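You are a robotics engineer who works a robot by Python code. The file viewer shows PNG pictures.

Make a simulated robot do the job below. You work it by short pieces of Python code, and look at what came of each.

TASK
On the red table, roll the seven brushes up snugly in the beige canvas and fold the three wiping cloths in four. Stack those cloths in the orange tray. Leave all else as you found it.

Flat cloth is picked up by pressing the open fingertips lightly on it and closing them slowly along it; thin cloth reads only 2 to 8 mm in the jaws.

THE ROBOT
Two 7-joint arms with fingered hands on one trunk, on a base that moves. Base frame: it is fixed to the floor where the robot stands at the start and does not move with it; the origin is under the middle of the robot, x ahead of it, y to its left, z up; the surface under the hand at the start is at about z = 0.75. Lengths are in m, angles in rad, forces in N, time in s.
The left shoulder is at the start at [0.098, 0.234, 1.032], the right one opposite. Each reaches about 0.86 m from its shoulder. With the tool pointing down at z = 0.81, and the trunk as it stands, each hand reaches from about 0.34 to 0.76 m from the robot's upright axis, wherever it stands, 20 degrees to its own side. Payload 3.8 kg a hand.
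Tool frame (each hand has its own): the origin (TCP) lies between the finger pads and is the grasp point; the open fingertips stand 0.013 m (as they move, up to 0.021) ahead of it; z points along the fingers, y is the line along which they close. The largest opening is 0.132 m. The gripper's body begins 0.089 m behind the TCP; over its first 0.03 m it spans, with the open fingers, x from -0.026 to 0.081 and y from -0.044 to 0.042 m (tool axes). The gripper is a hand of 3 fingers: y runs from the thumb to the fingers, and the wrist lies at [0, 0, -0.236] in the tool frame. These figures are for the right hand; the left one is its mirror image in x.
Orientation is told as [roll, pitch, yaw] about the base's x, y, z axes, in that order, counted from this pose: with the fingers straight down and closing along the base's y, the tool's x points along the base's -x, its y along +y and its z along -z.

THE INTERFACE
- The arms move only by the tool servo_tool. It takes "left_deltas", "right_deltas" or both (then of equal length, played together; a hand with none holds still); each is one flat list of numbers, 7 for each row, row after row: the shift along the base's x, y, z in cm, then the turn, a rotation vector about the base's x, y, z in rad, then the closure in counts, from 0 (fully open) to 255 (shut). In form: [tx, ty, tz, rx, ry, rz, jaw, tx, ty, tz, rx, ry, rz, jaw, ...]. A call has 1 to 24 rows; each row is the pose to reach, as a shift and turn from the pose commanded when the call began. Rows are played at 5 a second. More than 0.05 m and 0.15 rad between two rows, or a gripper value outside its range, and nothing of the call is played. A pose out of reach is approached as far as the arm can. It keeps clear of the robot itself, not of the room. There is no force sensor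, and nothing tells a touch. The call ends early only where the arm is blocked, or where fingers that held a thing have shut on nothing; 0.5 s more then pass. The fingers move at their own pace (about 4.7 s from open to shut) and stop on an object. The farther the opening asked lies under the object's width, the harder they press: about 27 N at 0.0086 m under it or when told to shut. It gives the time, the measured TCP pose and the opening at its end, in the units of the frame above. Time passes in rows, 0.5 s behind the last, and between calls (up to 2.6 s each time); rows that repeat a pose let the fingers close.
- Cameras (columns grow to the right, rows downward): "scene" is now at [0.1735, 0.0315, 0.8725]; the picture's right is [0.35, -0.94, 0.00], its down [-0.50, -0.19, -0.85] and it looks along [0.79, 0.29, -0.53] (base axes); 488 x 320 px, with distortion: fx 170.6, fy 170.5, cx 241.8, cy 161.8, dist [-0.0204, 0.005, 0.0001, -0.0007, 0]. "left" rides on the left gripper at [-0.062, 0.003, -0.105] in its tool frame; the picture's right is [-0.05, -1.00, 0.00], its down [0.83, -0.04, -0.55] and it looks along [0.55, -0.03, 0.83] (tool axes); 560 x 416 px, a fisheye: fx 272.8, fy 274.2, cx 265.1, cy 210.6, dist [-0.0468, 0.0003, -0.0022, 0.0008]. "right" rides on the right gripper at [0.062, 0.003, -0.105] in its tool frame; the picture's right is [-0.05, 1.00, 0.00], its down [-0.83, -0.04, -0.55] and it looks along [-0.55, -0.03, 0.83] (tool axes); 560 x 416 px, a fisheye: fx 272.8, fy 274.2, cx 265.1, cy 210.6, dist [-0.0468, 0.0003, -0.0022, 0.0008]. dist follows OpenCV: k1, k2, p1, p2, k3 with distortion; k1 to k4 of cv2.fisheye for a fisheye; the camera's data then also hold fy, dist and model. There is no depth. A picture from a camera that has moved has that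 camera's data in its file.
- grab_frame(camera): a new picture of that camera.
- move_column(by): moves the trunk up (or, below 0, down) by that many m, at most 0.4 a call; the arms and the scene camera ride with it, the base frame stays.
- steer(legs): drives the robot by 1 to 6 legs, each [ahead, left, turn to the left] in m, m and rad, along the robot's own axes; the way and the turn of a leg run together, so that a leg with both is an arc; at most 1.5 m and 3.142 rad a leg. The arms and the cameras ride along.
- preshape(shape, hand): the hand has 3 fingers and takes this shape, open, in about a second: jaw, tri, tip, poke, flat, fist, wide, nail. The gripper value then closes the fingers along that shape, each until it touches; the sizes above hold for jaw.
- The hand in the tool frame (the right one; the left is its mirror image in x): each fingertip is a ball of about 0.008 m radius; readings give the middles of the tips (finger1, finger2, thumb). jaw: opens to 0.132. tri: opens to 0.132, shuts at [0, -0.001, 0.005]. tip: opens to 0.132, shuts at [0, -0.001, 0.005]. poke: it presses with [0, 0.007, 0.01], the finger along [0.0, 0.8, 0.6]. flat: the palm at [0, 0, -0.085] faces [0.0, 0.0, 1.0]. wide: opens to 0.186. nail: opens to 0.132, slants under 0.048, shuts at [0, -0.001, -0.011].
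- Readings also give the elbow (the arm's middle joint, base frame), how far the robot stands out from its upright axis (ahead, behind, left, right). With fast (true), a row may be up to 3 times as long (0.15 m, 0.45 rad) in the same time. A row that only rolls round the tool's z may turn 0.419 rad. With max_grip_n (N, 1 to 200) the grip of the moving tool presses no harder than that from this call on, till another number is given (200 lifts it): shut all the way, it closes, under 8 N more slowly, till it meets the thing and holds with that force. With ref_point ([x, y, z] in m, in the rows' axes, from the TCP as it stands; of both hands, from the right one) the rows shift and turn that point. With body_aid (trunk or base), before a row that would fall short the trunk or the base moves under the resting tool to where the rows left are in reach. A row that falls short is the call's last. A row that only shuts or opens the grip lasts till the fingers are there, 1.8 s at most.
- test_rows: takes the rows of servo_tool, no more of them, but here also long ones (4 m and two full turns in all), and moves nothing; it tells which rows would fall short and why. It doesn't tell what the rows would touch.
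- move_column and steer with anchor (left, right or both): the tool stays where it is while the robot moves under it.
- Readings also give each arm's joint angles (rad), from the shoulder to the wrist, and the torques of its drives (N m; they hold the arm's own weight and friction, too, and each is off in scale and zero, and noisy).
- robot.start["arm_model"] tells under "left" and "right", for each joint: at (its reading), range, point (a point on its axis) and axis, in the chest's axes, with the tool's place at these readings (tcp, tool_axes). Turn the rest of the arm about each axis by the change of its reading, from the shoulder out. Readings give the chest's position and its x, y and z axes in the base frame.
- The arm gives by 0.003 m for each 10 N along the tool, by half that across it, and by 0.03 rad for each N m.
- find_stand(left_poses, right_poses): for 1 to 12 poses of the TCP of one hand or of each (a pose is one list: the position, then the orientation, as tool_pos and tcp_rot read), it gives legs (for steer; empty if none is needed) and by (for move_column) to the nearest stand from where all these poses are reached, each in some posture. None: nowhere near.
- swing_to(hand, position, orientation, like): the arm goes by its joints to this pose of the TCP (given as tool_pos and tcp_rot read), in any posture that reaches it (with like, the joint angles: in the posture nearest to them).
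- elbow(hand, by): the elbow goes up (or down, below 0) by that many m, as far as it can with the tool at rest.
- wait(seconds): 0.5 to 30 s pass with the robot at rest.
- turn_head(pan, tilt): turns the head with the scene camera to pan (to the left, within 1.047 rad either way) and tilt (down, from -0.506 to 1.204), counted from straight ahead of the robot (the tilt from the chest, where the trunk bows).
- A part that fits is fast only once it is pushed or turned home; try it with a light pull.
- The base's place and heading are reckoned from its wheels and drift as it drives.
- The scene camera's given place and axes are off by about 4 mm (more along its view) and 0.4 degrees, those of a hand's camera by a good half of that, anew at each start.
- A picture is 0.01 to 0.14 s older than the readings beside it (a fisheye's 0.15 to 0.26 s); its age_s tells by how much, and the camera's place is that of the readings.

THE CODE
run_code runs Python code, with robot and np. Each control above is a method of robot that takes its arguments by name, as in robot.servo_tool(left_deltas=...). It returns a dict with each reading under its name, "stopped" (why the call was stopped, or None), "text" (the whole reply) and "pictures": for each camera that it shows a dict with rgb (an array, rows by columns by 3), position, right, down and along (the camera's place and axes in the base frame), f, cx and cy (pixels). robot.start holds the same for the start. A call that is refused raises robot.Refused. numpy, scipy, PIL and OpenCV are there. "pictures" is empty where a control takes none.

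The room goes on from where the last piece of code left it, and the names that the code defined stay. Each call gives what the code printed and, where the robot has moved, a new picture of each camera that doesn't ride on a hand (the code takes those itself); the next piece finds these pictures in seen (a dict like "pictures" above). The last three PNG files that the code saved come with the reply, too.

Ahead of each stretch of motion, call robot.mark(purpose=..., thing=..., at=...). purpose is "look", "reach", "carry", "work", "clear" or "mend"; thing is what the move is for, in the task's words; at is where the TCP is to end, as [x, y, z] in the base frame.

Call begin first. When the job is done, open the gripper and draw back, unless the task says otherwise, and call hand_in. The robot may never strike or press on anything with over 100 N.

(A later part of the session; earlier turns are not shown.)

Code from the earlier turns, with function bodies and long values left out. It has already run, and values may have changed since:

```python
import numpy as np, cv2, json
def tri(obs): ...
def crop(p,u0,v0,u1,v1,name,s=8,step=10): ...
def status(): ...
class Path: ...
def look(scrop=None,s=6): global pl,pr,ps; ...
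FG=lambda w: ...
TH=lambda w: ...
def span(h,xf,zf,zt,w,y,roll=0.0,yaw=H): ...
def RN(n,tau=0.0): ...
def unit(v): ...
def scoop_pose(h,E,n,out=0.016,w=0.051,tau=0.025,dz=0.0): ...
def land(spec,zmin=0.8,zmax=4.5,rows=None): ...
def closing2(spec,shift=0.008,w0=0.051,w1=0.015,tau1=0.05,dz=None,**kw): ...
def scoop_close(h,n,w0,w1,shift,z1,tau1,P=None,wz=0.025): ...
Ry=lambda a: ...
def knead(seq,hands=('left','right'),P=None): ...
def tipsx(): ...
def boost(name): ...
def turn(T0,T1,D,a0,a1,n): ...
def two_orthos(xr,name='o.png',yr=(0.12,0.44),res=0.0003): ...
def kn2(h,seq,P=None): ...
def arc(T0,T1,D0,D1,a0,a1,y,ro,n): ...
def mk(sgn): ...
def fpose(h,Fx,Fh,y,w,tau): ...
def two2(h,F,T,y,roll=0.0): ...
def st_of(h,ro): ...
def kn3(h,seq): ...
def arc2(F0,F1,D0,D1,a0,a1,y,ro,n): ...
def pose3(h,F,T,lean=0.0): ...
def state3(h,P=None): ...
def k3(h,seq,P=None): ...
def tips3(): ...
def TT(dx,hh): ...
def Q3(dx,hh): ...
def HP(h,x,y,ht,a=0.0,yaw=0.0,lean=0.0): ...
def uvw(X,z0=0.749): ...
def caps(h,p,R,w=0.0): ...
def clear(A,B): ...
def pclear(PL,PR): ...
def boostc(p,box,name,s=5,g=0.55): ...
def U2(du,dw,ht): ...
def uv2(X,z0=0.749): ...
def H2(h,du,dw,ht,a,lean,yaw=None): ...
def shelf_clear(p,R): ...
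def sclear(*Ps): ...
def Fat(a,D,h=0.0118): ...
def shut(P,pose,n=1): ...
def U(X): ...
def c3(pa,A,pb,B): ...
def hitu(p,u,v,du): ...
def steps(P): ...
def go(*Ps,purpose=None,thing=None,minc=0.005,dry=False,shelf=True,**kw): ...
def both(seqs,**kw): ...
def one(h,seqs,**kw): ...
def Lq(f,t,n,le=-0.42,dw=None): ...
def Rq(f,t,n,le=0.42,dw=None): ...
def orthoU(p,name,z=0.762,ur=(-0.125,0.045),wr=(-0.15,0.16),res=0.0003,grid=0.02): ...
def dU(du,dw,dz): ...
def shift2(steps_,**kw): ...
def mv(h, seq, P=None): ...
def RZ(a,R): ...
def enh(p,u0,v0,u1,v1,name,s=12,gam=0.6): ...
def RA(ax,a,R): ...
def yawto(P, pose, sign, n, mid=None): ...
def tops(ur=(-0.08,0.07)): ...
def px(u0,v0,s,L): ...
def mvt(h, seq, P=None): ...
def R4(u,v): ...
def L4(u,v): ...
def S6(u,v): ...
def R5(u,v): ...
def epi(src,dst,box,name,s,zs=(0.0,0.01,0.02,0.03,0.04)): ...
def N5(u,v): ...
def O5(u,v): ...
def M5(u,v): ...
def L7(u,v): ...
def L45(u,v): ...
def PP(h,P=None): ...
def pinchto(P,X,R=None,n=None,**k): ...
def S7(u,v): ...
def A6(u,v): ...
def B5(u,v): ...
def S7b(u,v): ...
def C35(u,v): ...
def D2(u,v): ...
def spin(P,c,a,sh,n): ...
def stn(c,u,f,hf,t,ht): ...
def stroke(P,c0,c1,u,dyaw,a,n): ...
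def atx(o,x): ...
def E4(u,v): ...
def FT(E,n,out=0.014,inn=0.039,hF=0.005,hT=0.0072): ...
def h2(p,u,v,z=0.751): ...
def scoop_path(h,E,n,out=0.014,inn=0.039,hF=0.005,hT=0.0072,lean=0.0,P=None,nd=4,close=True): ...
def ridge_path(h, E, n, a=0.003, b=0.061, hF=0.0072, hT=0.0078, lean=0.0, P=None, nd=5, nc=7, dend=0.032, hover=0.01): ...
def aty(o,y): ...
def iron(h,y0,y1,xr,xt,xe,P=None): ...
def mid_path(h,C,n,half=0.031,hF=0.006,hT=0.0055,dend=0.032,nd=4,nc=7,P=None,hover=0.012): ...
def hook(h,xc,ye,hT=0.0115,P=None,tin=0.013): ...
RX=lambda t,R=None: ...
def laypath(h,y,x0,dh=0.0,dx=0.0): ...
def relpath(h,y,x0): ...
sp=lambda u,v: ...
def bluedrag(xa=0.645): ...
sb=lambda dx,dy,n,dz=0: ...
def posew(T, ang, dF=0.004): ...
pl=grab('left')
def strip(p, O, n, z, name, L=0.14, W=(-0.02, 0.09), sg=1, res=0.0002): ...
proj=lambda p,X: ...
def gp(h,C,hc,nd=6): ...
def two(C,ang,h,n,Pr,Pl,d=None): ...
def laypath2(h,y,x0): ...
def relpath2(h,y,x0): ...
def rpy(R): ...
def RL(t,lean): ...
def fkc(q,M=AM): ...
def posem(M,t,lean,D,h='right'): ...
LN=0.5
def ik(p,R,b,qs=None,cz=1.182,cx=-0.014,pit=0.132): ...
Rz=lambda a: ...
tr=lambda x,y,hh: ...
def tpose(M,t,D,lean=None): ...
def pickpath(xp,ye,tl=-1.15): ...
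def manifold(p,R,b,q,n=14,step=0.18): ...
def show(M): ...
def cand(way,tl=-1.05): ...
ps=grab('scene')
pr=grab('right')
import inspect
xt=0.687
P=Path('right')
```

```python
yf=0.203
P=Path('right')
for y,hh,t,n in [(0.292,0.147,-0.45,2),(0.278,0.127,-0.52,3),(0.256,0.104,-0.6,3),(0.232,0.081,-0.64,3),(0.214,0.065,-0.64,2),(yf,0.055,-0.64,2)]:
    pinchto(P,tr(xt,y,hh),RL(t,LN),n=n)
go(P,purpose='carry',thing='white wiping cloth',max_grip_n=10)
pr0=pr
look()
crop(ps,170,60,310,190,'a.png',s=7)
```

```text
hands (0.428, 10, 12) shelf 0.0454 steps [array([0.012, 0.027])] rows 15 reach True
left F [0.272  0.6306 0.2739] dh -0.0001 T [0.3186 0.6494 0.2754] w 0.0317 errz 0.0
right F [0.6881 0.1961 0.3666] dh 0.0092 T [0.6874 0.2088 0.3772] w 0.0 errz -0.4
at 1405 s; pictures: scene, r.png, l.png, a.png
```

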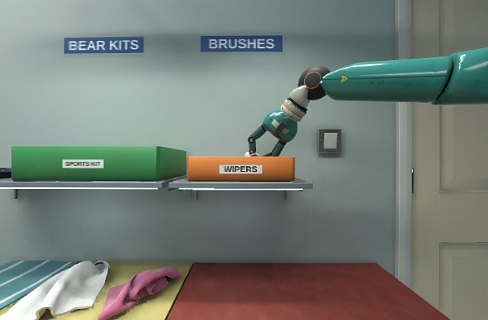

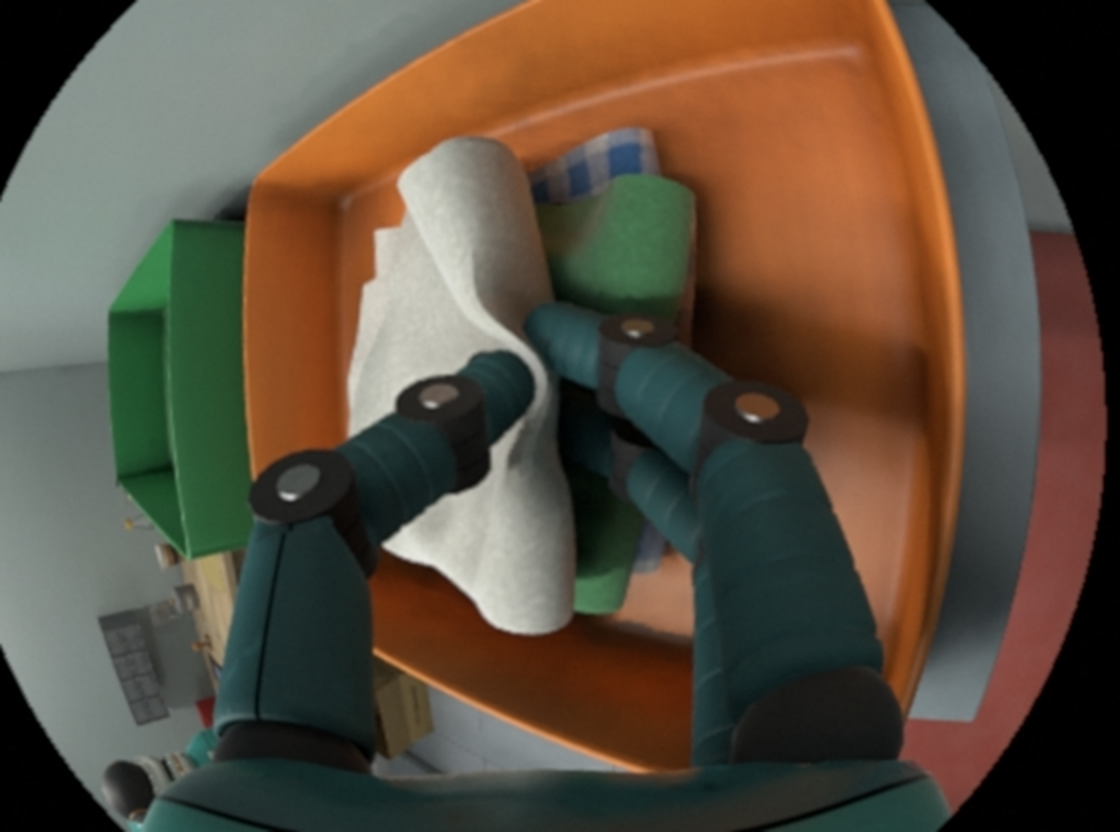

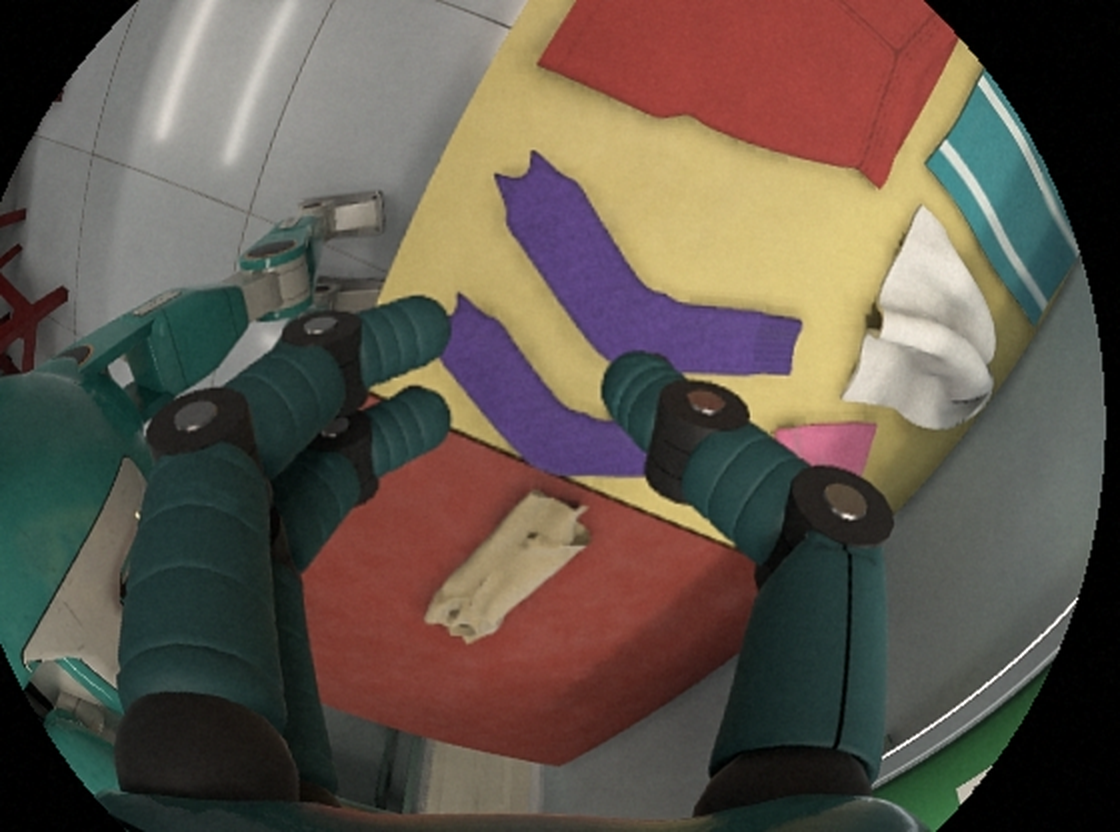

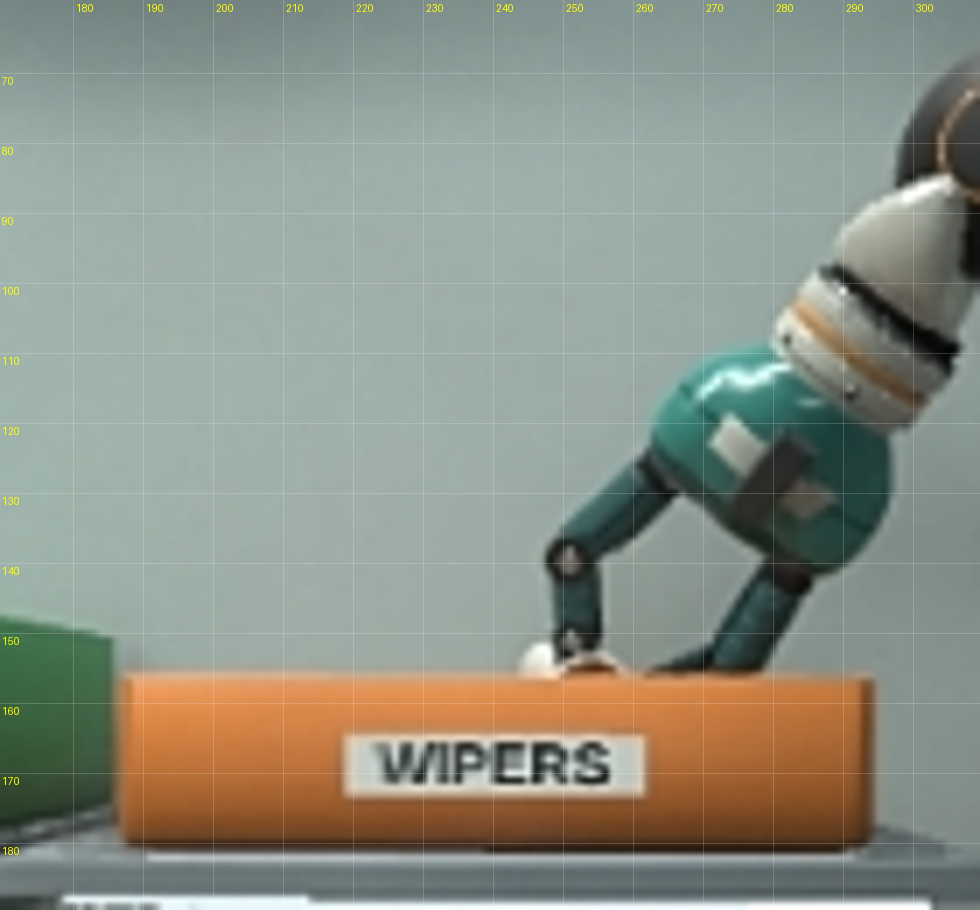

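```python
for nm,(u,v,z) in dict(w_c1=(376,230,1.092),w_c2=(363,283,1.092),w_m=(350,400,1.092),w_n=(385,548,1.095),sp_f=(510,148,1.118),sp_n=(570,622,1.12),g_f=(692,190,1.093),g_n=(618,610,1.09),b_f=(652,130,1.078)).items(): print(nm,h2(pr,u,v,z))
print(tri((pr0,924/2,255/2),(pr,692/2,190/2)), tri((pr0,880/2,524/2),(pr,618/2,610/2)))
```

```text
w_c1 [0.7531 0.3031 1.092 ]
w_c2 [0.7321 0.3129 1.092 ]
w_m [0.6829 0.3268 1.092 ]
w_n [0.6208 0.3058 1.095 ]
sp_f [0.75   0.2087 1.118 ]
sp_n [0.6276 0.1953 1.12  ]
g_f [0.7358 0.1693 1.093 ]
g_n [0.6179 0.1982 1.09  ]
b_f [0.7635 0.185  1.078 ]
Traceback (most recent call last):
  File "code652", line 2, in <module>
    print(tri((pr0,924/2,255/2),(pr,692/2,190/2)), tri((pr0,880/2,524/2),(pr,618/2,610/2)))
          ~~~^^^^^^^^^^^^^^^^^^^^^^^^^^^^^^^^^^^^
TypeError: tri() takes 1 positional argument but 2 were given
at 1405 s; pictures: none, as the robot has not moved
```

```python
yf=0.193
P=Path('right')
pinchto(P,tr(xt,yf,0.052),RL(-0.64,LN),n=2)
ok=go(P,purpose='carry',thing='white wiping cloth',max_grip_n=10)
P=Path('right')
P.to(*tpose((xt,yf-0.001,0.060),-0.62,0.042),n=5)
P.to(*tpose((xt,yf-0.026,0.066),-0.45,0.048),n=4)
P.to(*tpose((xt,yf-0.032,0.095),-0.25,0.052),n=3)
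P.to(*tpose((0.61,0.19,0.145),-0.1,0.06),n=5)
go(P,purpose='clear',thing='white wiping cloth')
look()
```

```text
hands (0.5074, 12, 12) shelf 0.0424 steps [array([0.005, 0.   ])] rows 2 reach True
left F [0.272  0.6305 0.2739] dh -0.0001 T [0.3186 0.6493 0.2754] w 0.0317 errz 0.0
right F [0.6878 0.1859 0.3639] dh 0.0092 T [0.6871 0.1986 0.3745] w 0.0 errz -0.1
hands (0.4491, 12, 7) shelf 0.0444 steps [array([0.019, 0.067])] rows 17 reach True
left F [0.272  0.6306 0.2738] dh -0.0001 T [0.3185 0.6494 0.2753] w 0.0317 errz -0.1
right F [0.6114 0.1603 0.4587] dh 0.0113 T [0.61   0.218  0.4657] w 0.041 errz -0.8
at 1410 s; pictures: scene, r.png, l.png
```

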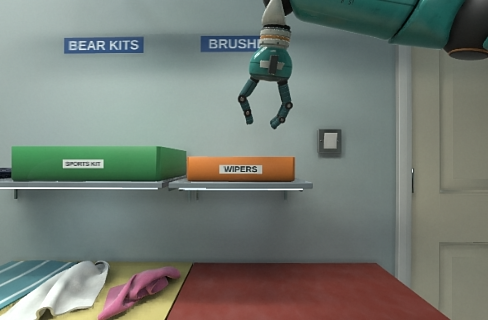

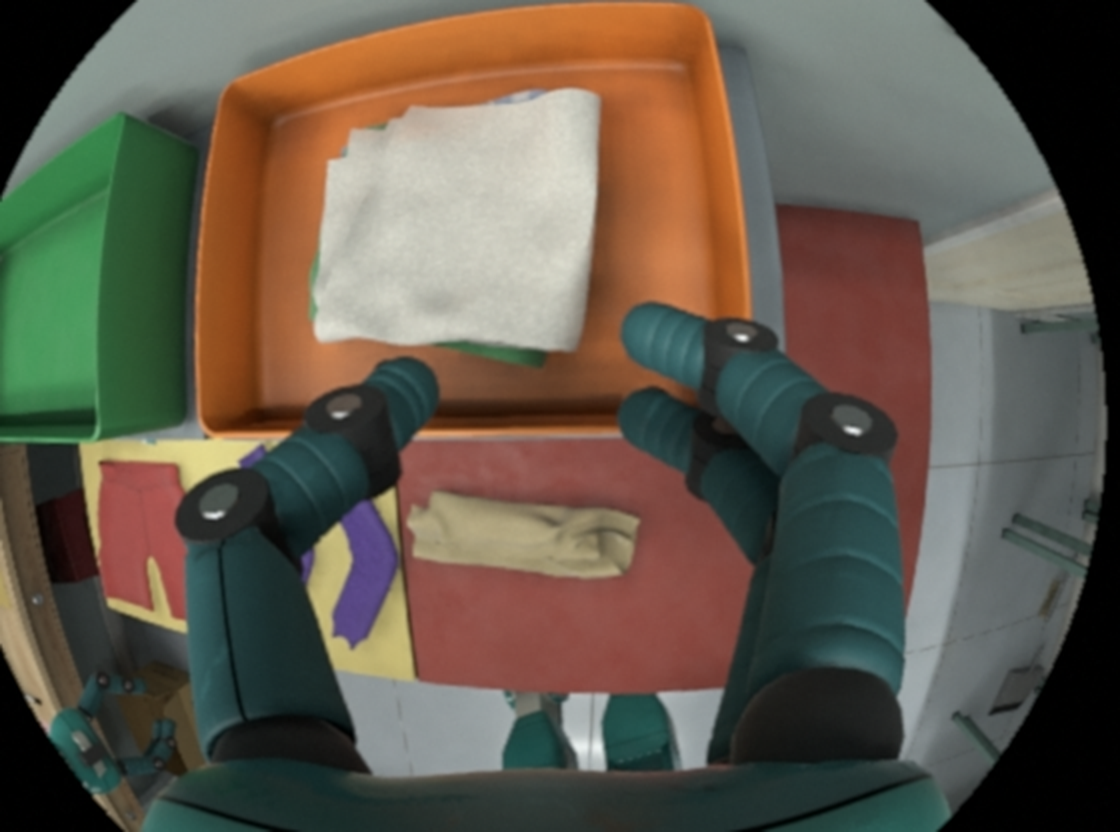

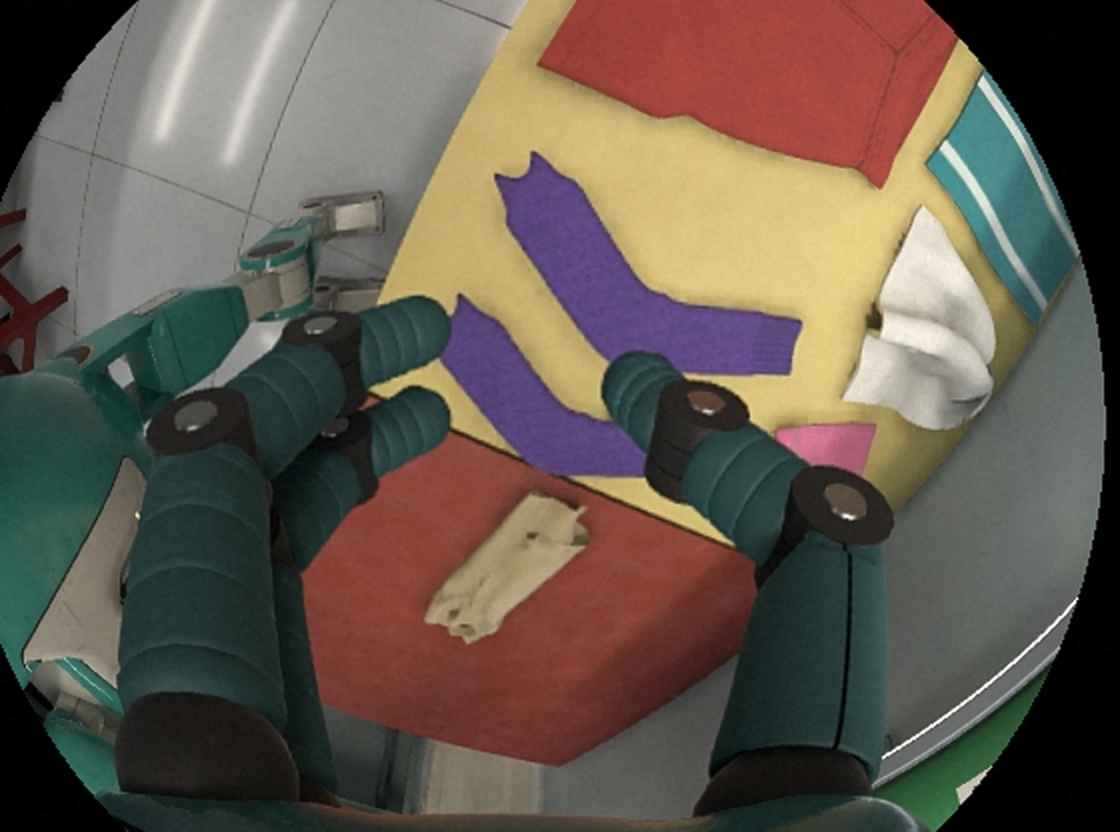

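```python
crop(pr,140,30,320,200,'a.png',s=6)
crop(pr,195,230,330,305,'b.png',s=8)
crop(pl,200,235,310,330,'c.png',s=8)
for nm,(u,v) in dict(l_far=(435,493),l_near=(413,557),r_far=(638,515),r_near=(628,572),m_far=(530,503),m_near=(525,574),l_tip=(410,515)).items(): print(nm,h2(pr,u,v,0.762))
for nm,(u,v) in dict(a=(598,95),b=(578,348),c=(318,338),d=(330,162),e=(410,108)).items(): print(nm,h2(pr,u,v,1.103))
```

```text
l_far [0.4845 0.3567 0.762 ]
l_near [0.4069 0.391  0.762 ]
r_far [0.4557 0.1312 0.762 ]
r_near [0.3893 0.1421 0.762 ]
m_far [0.4723 0.2491 0.762 ]
m_near [0.3888 0.2586 0.762 ]
l_tip [0.4584 0.3895 0.762 ]
a [0.745  0.1624 1.103 ]
b [0.6227 0.1795 1.103 ]
c [0.6358 0.3041 1.103 ]
d [0.7275 0.2988 1.103 ]
e [0.7499 0.2551 1.103 ]
at 1410 s; pictures: a.png, b.png, c.png
```

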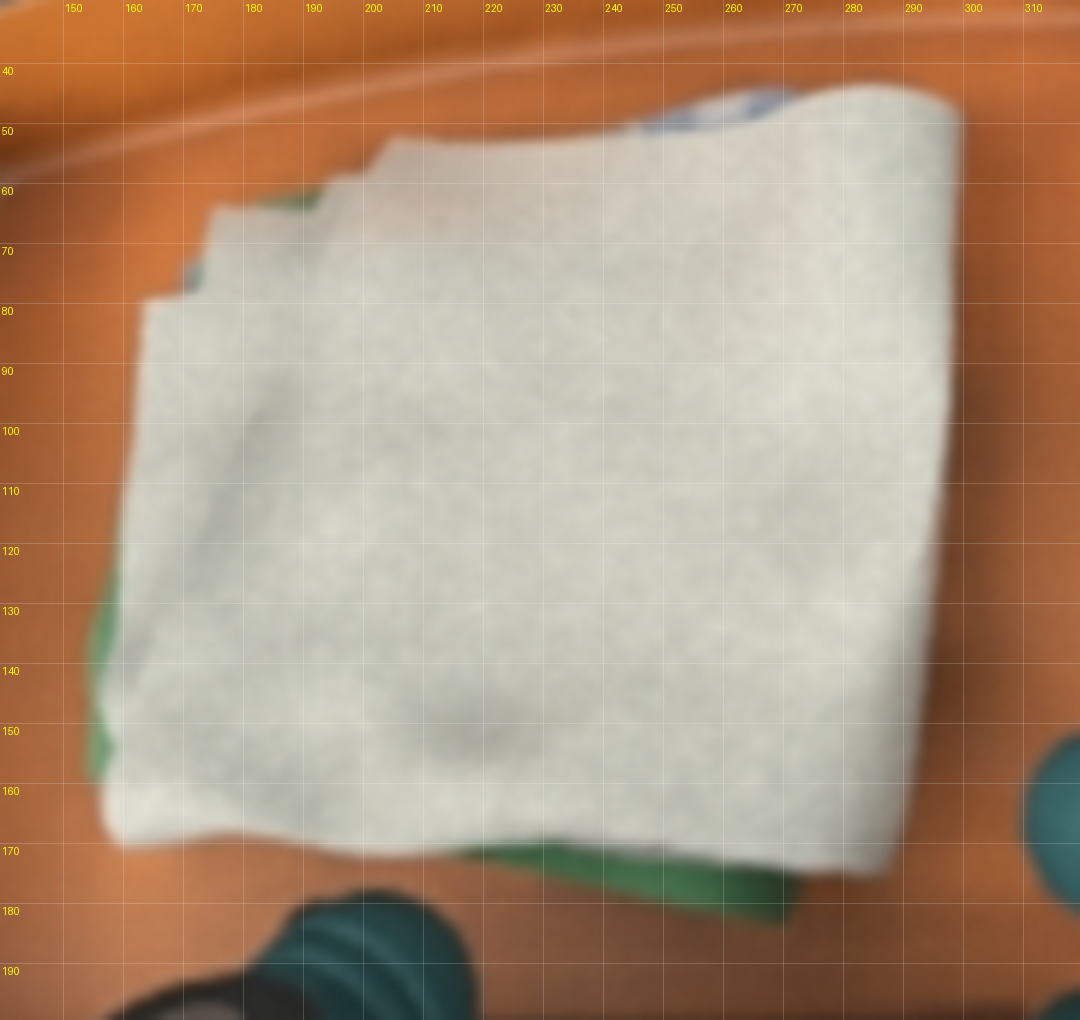

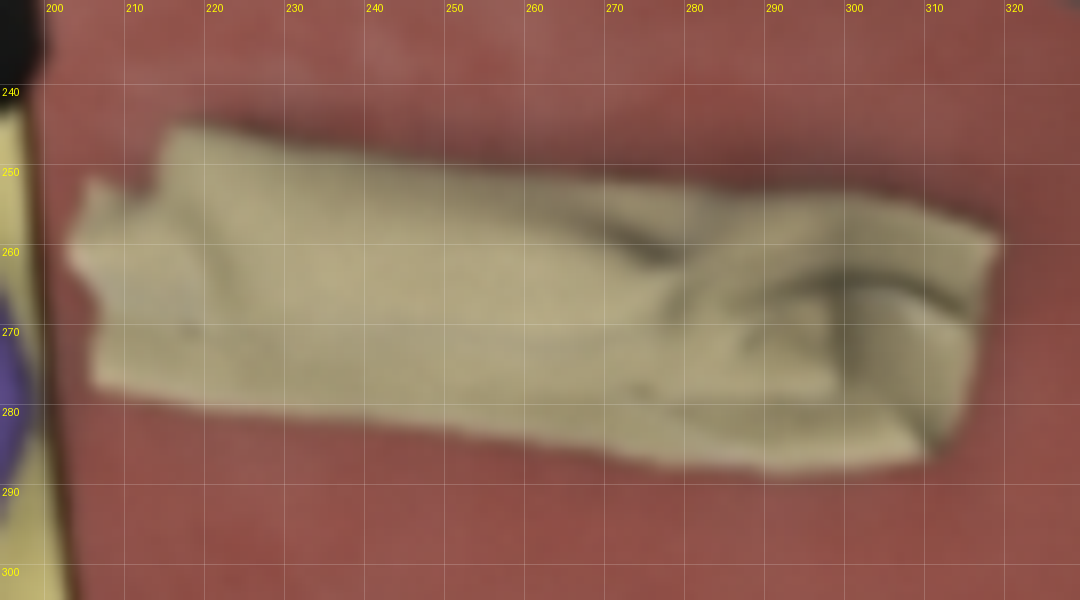

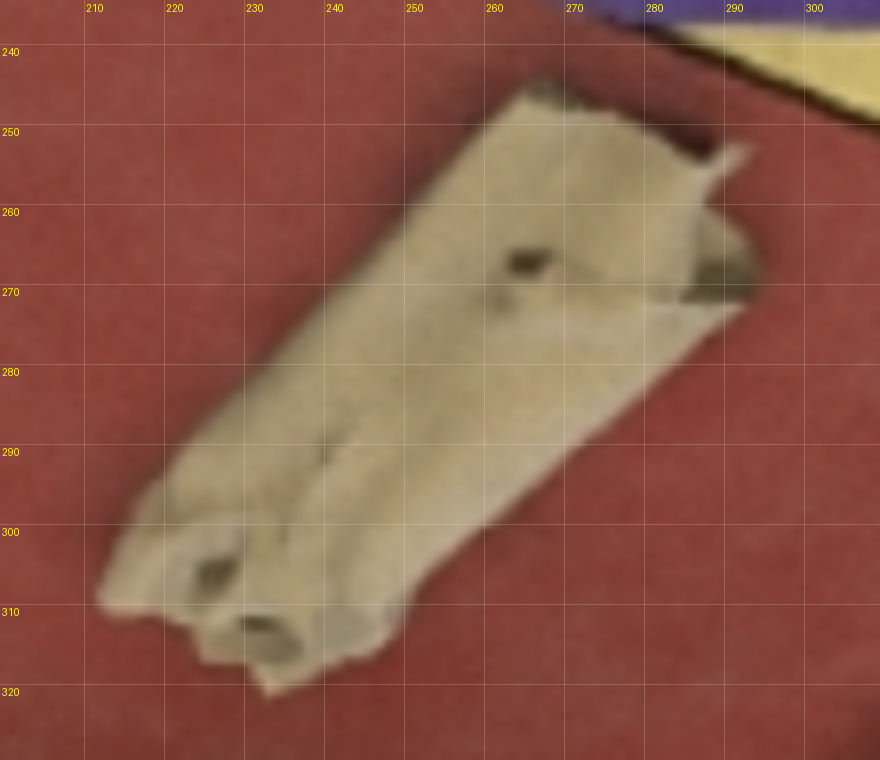

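```python
P=Path('right')
P.to(np.array([0.50,0.10,1.245]),Rz(-0.1)@RL(-0.1,0.4),0,n=14)
PL=Path('left'); PL.to(PL.p.copy(),PL.R,0,n=14)
go(P,PL,purpose='clear',thing='wiping cloths in the orange tray')
look(); status()
```

```text
hands (0.4485, 12, 6) shelf 0.1746 steps [array([0.01, 0.01]), array([0, 0])] rows 14 reach True
left F [0.2268 0.6112 0.2757] dh 0.0 T [0.3637 0.6701 0.2742] w 0.1312 errz -0.1
right F [0.4954 0.0258 0.4826] dh 0.0091 T [0.5087 0.1726 0.4984] w 0.1319 errz -0.1
left pos [0.2949 0.6404 1.027 ] err [-0.1  0.1 -0.1] z [-0.02 -0.01 -1.  ] y [-0.92 -0.4   0.02] w 0.1312 q [ 1.55  1.33 -1.21  1.82 -1.37  1.61  0.83] elb [0.016, 0.7369, 1.252]
right pos [0.5006 0.0988 1.2449] err [ 0.6 -1.2 -0.1] z [ 0.4   0.06 -0.92] y [-0.1  -0.99 -0.1 ] w 0.1319 q [ 1.89  1.48 -0.97  1.96 -1.38  1.87 -0.09] elb [0.365, -0.1781, 1.327]
t 1413.3 base [0.0046, 0.2002, 0.413] chest [-0.0103, 0.1948, 1.1813] stopped None
at 1413 s; pictures: scene, r.png, l.png
```

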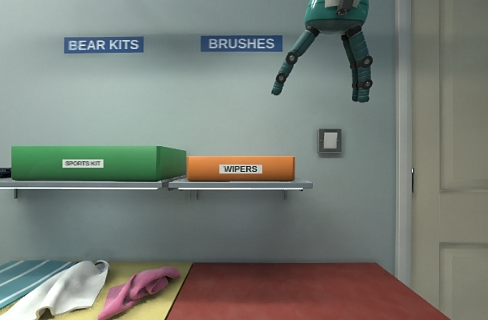

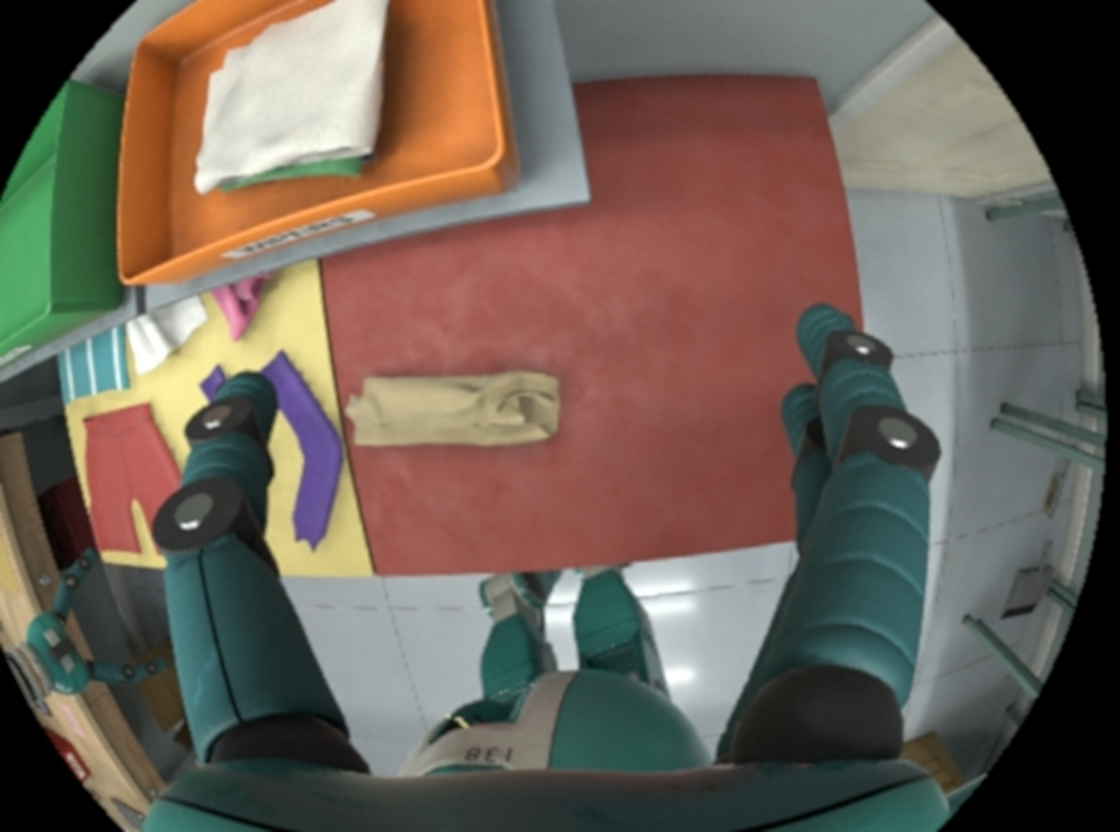

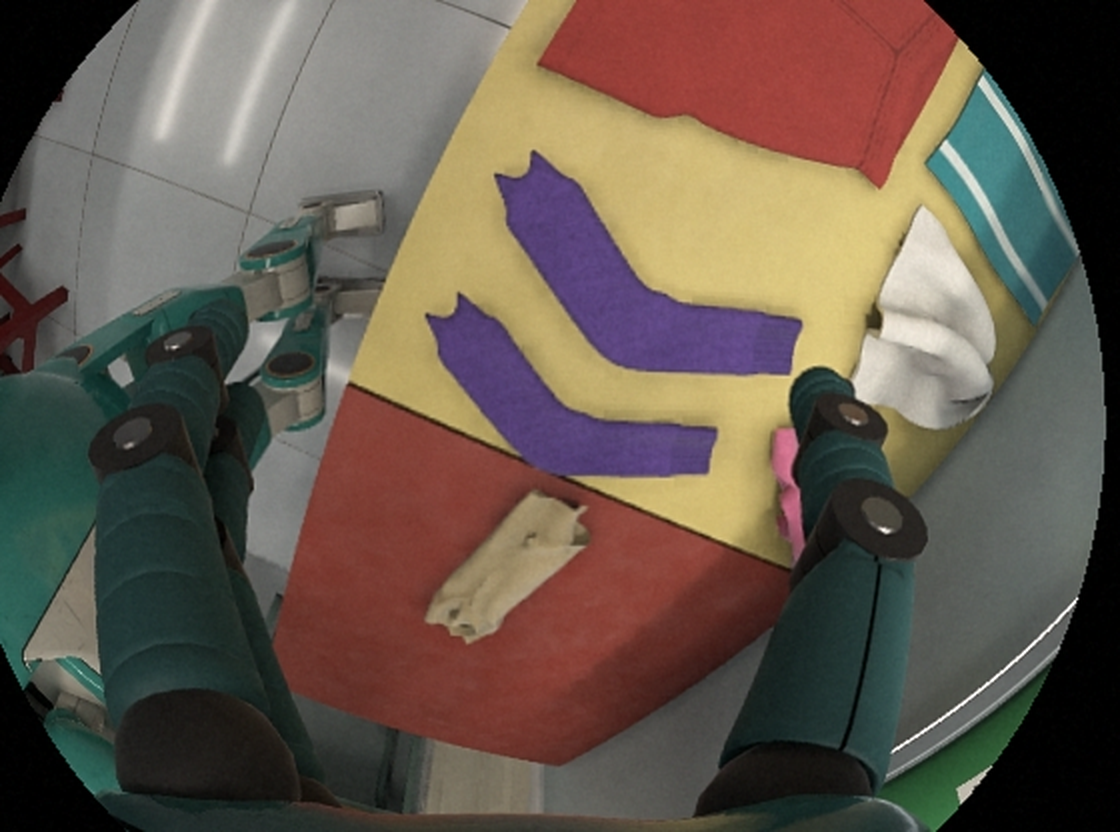

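Request:
hand_in()

```text
Handed in.
```

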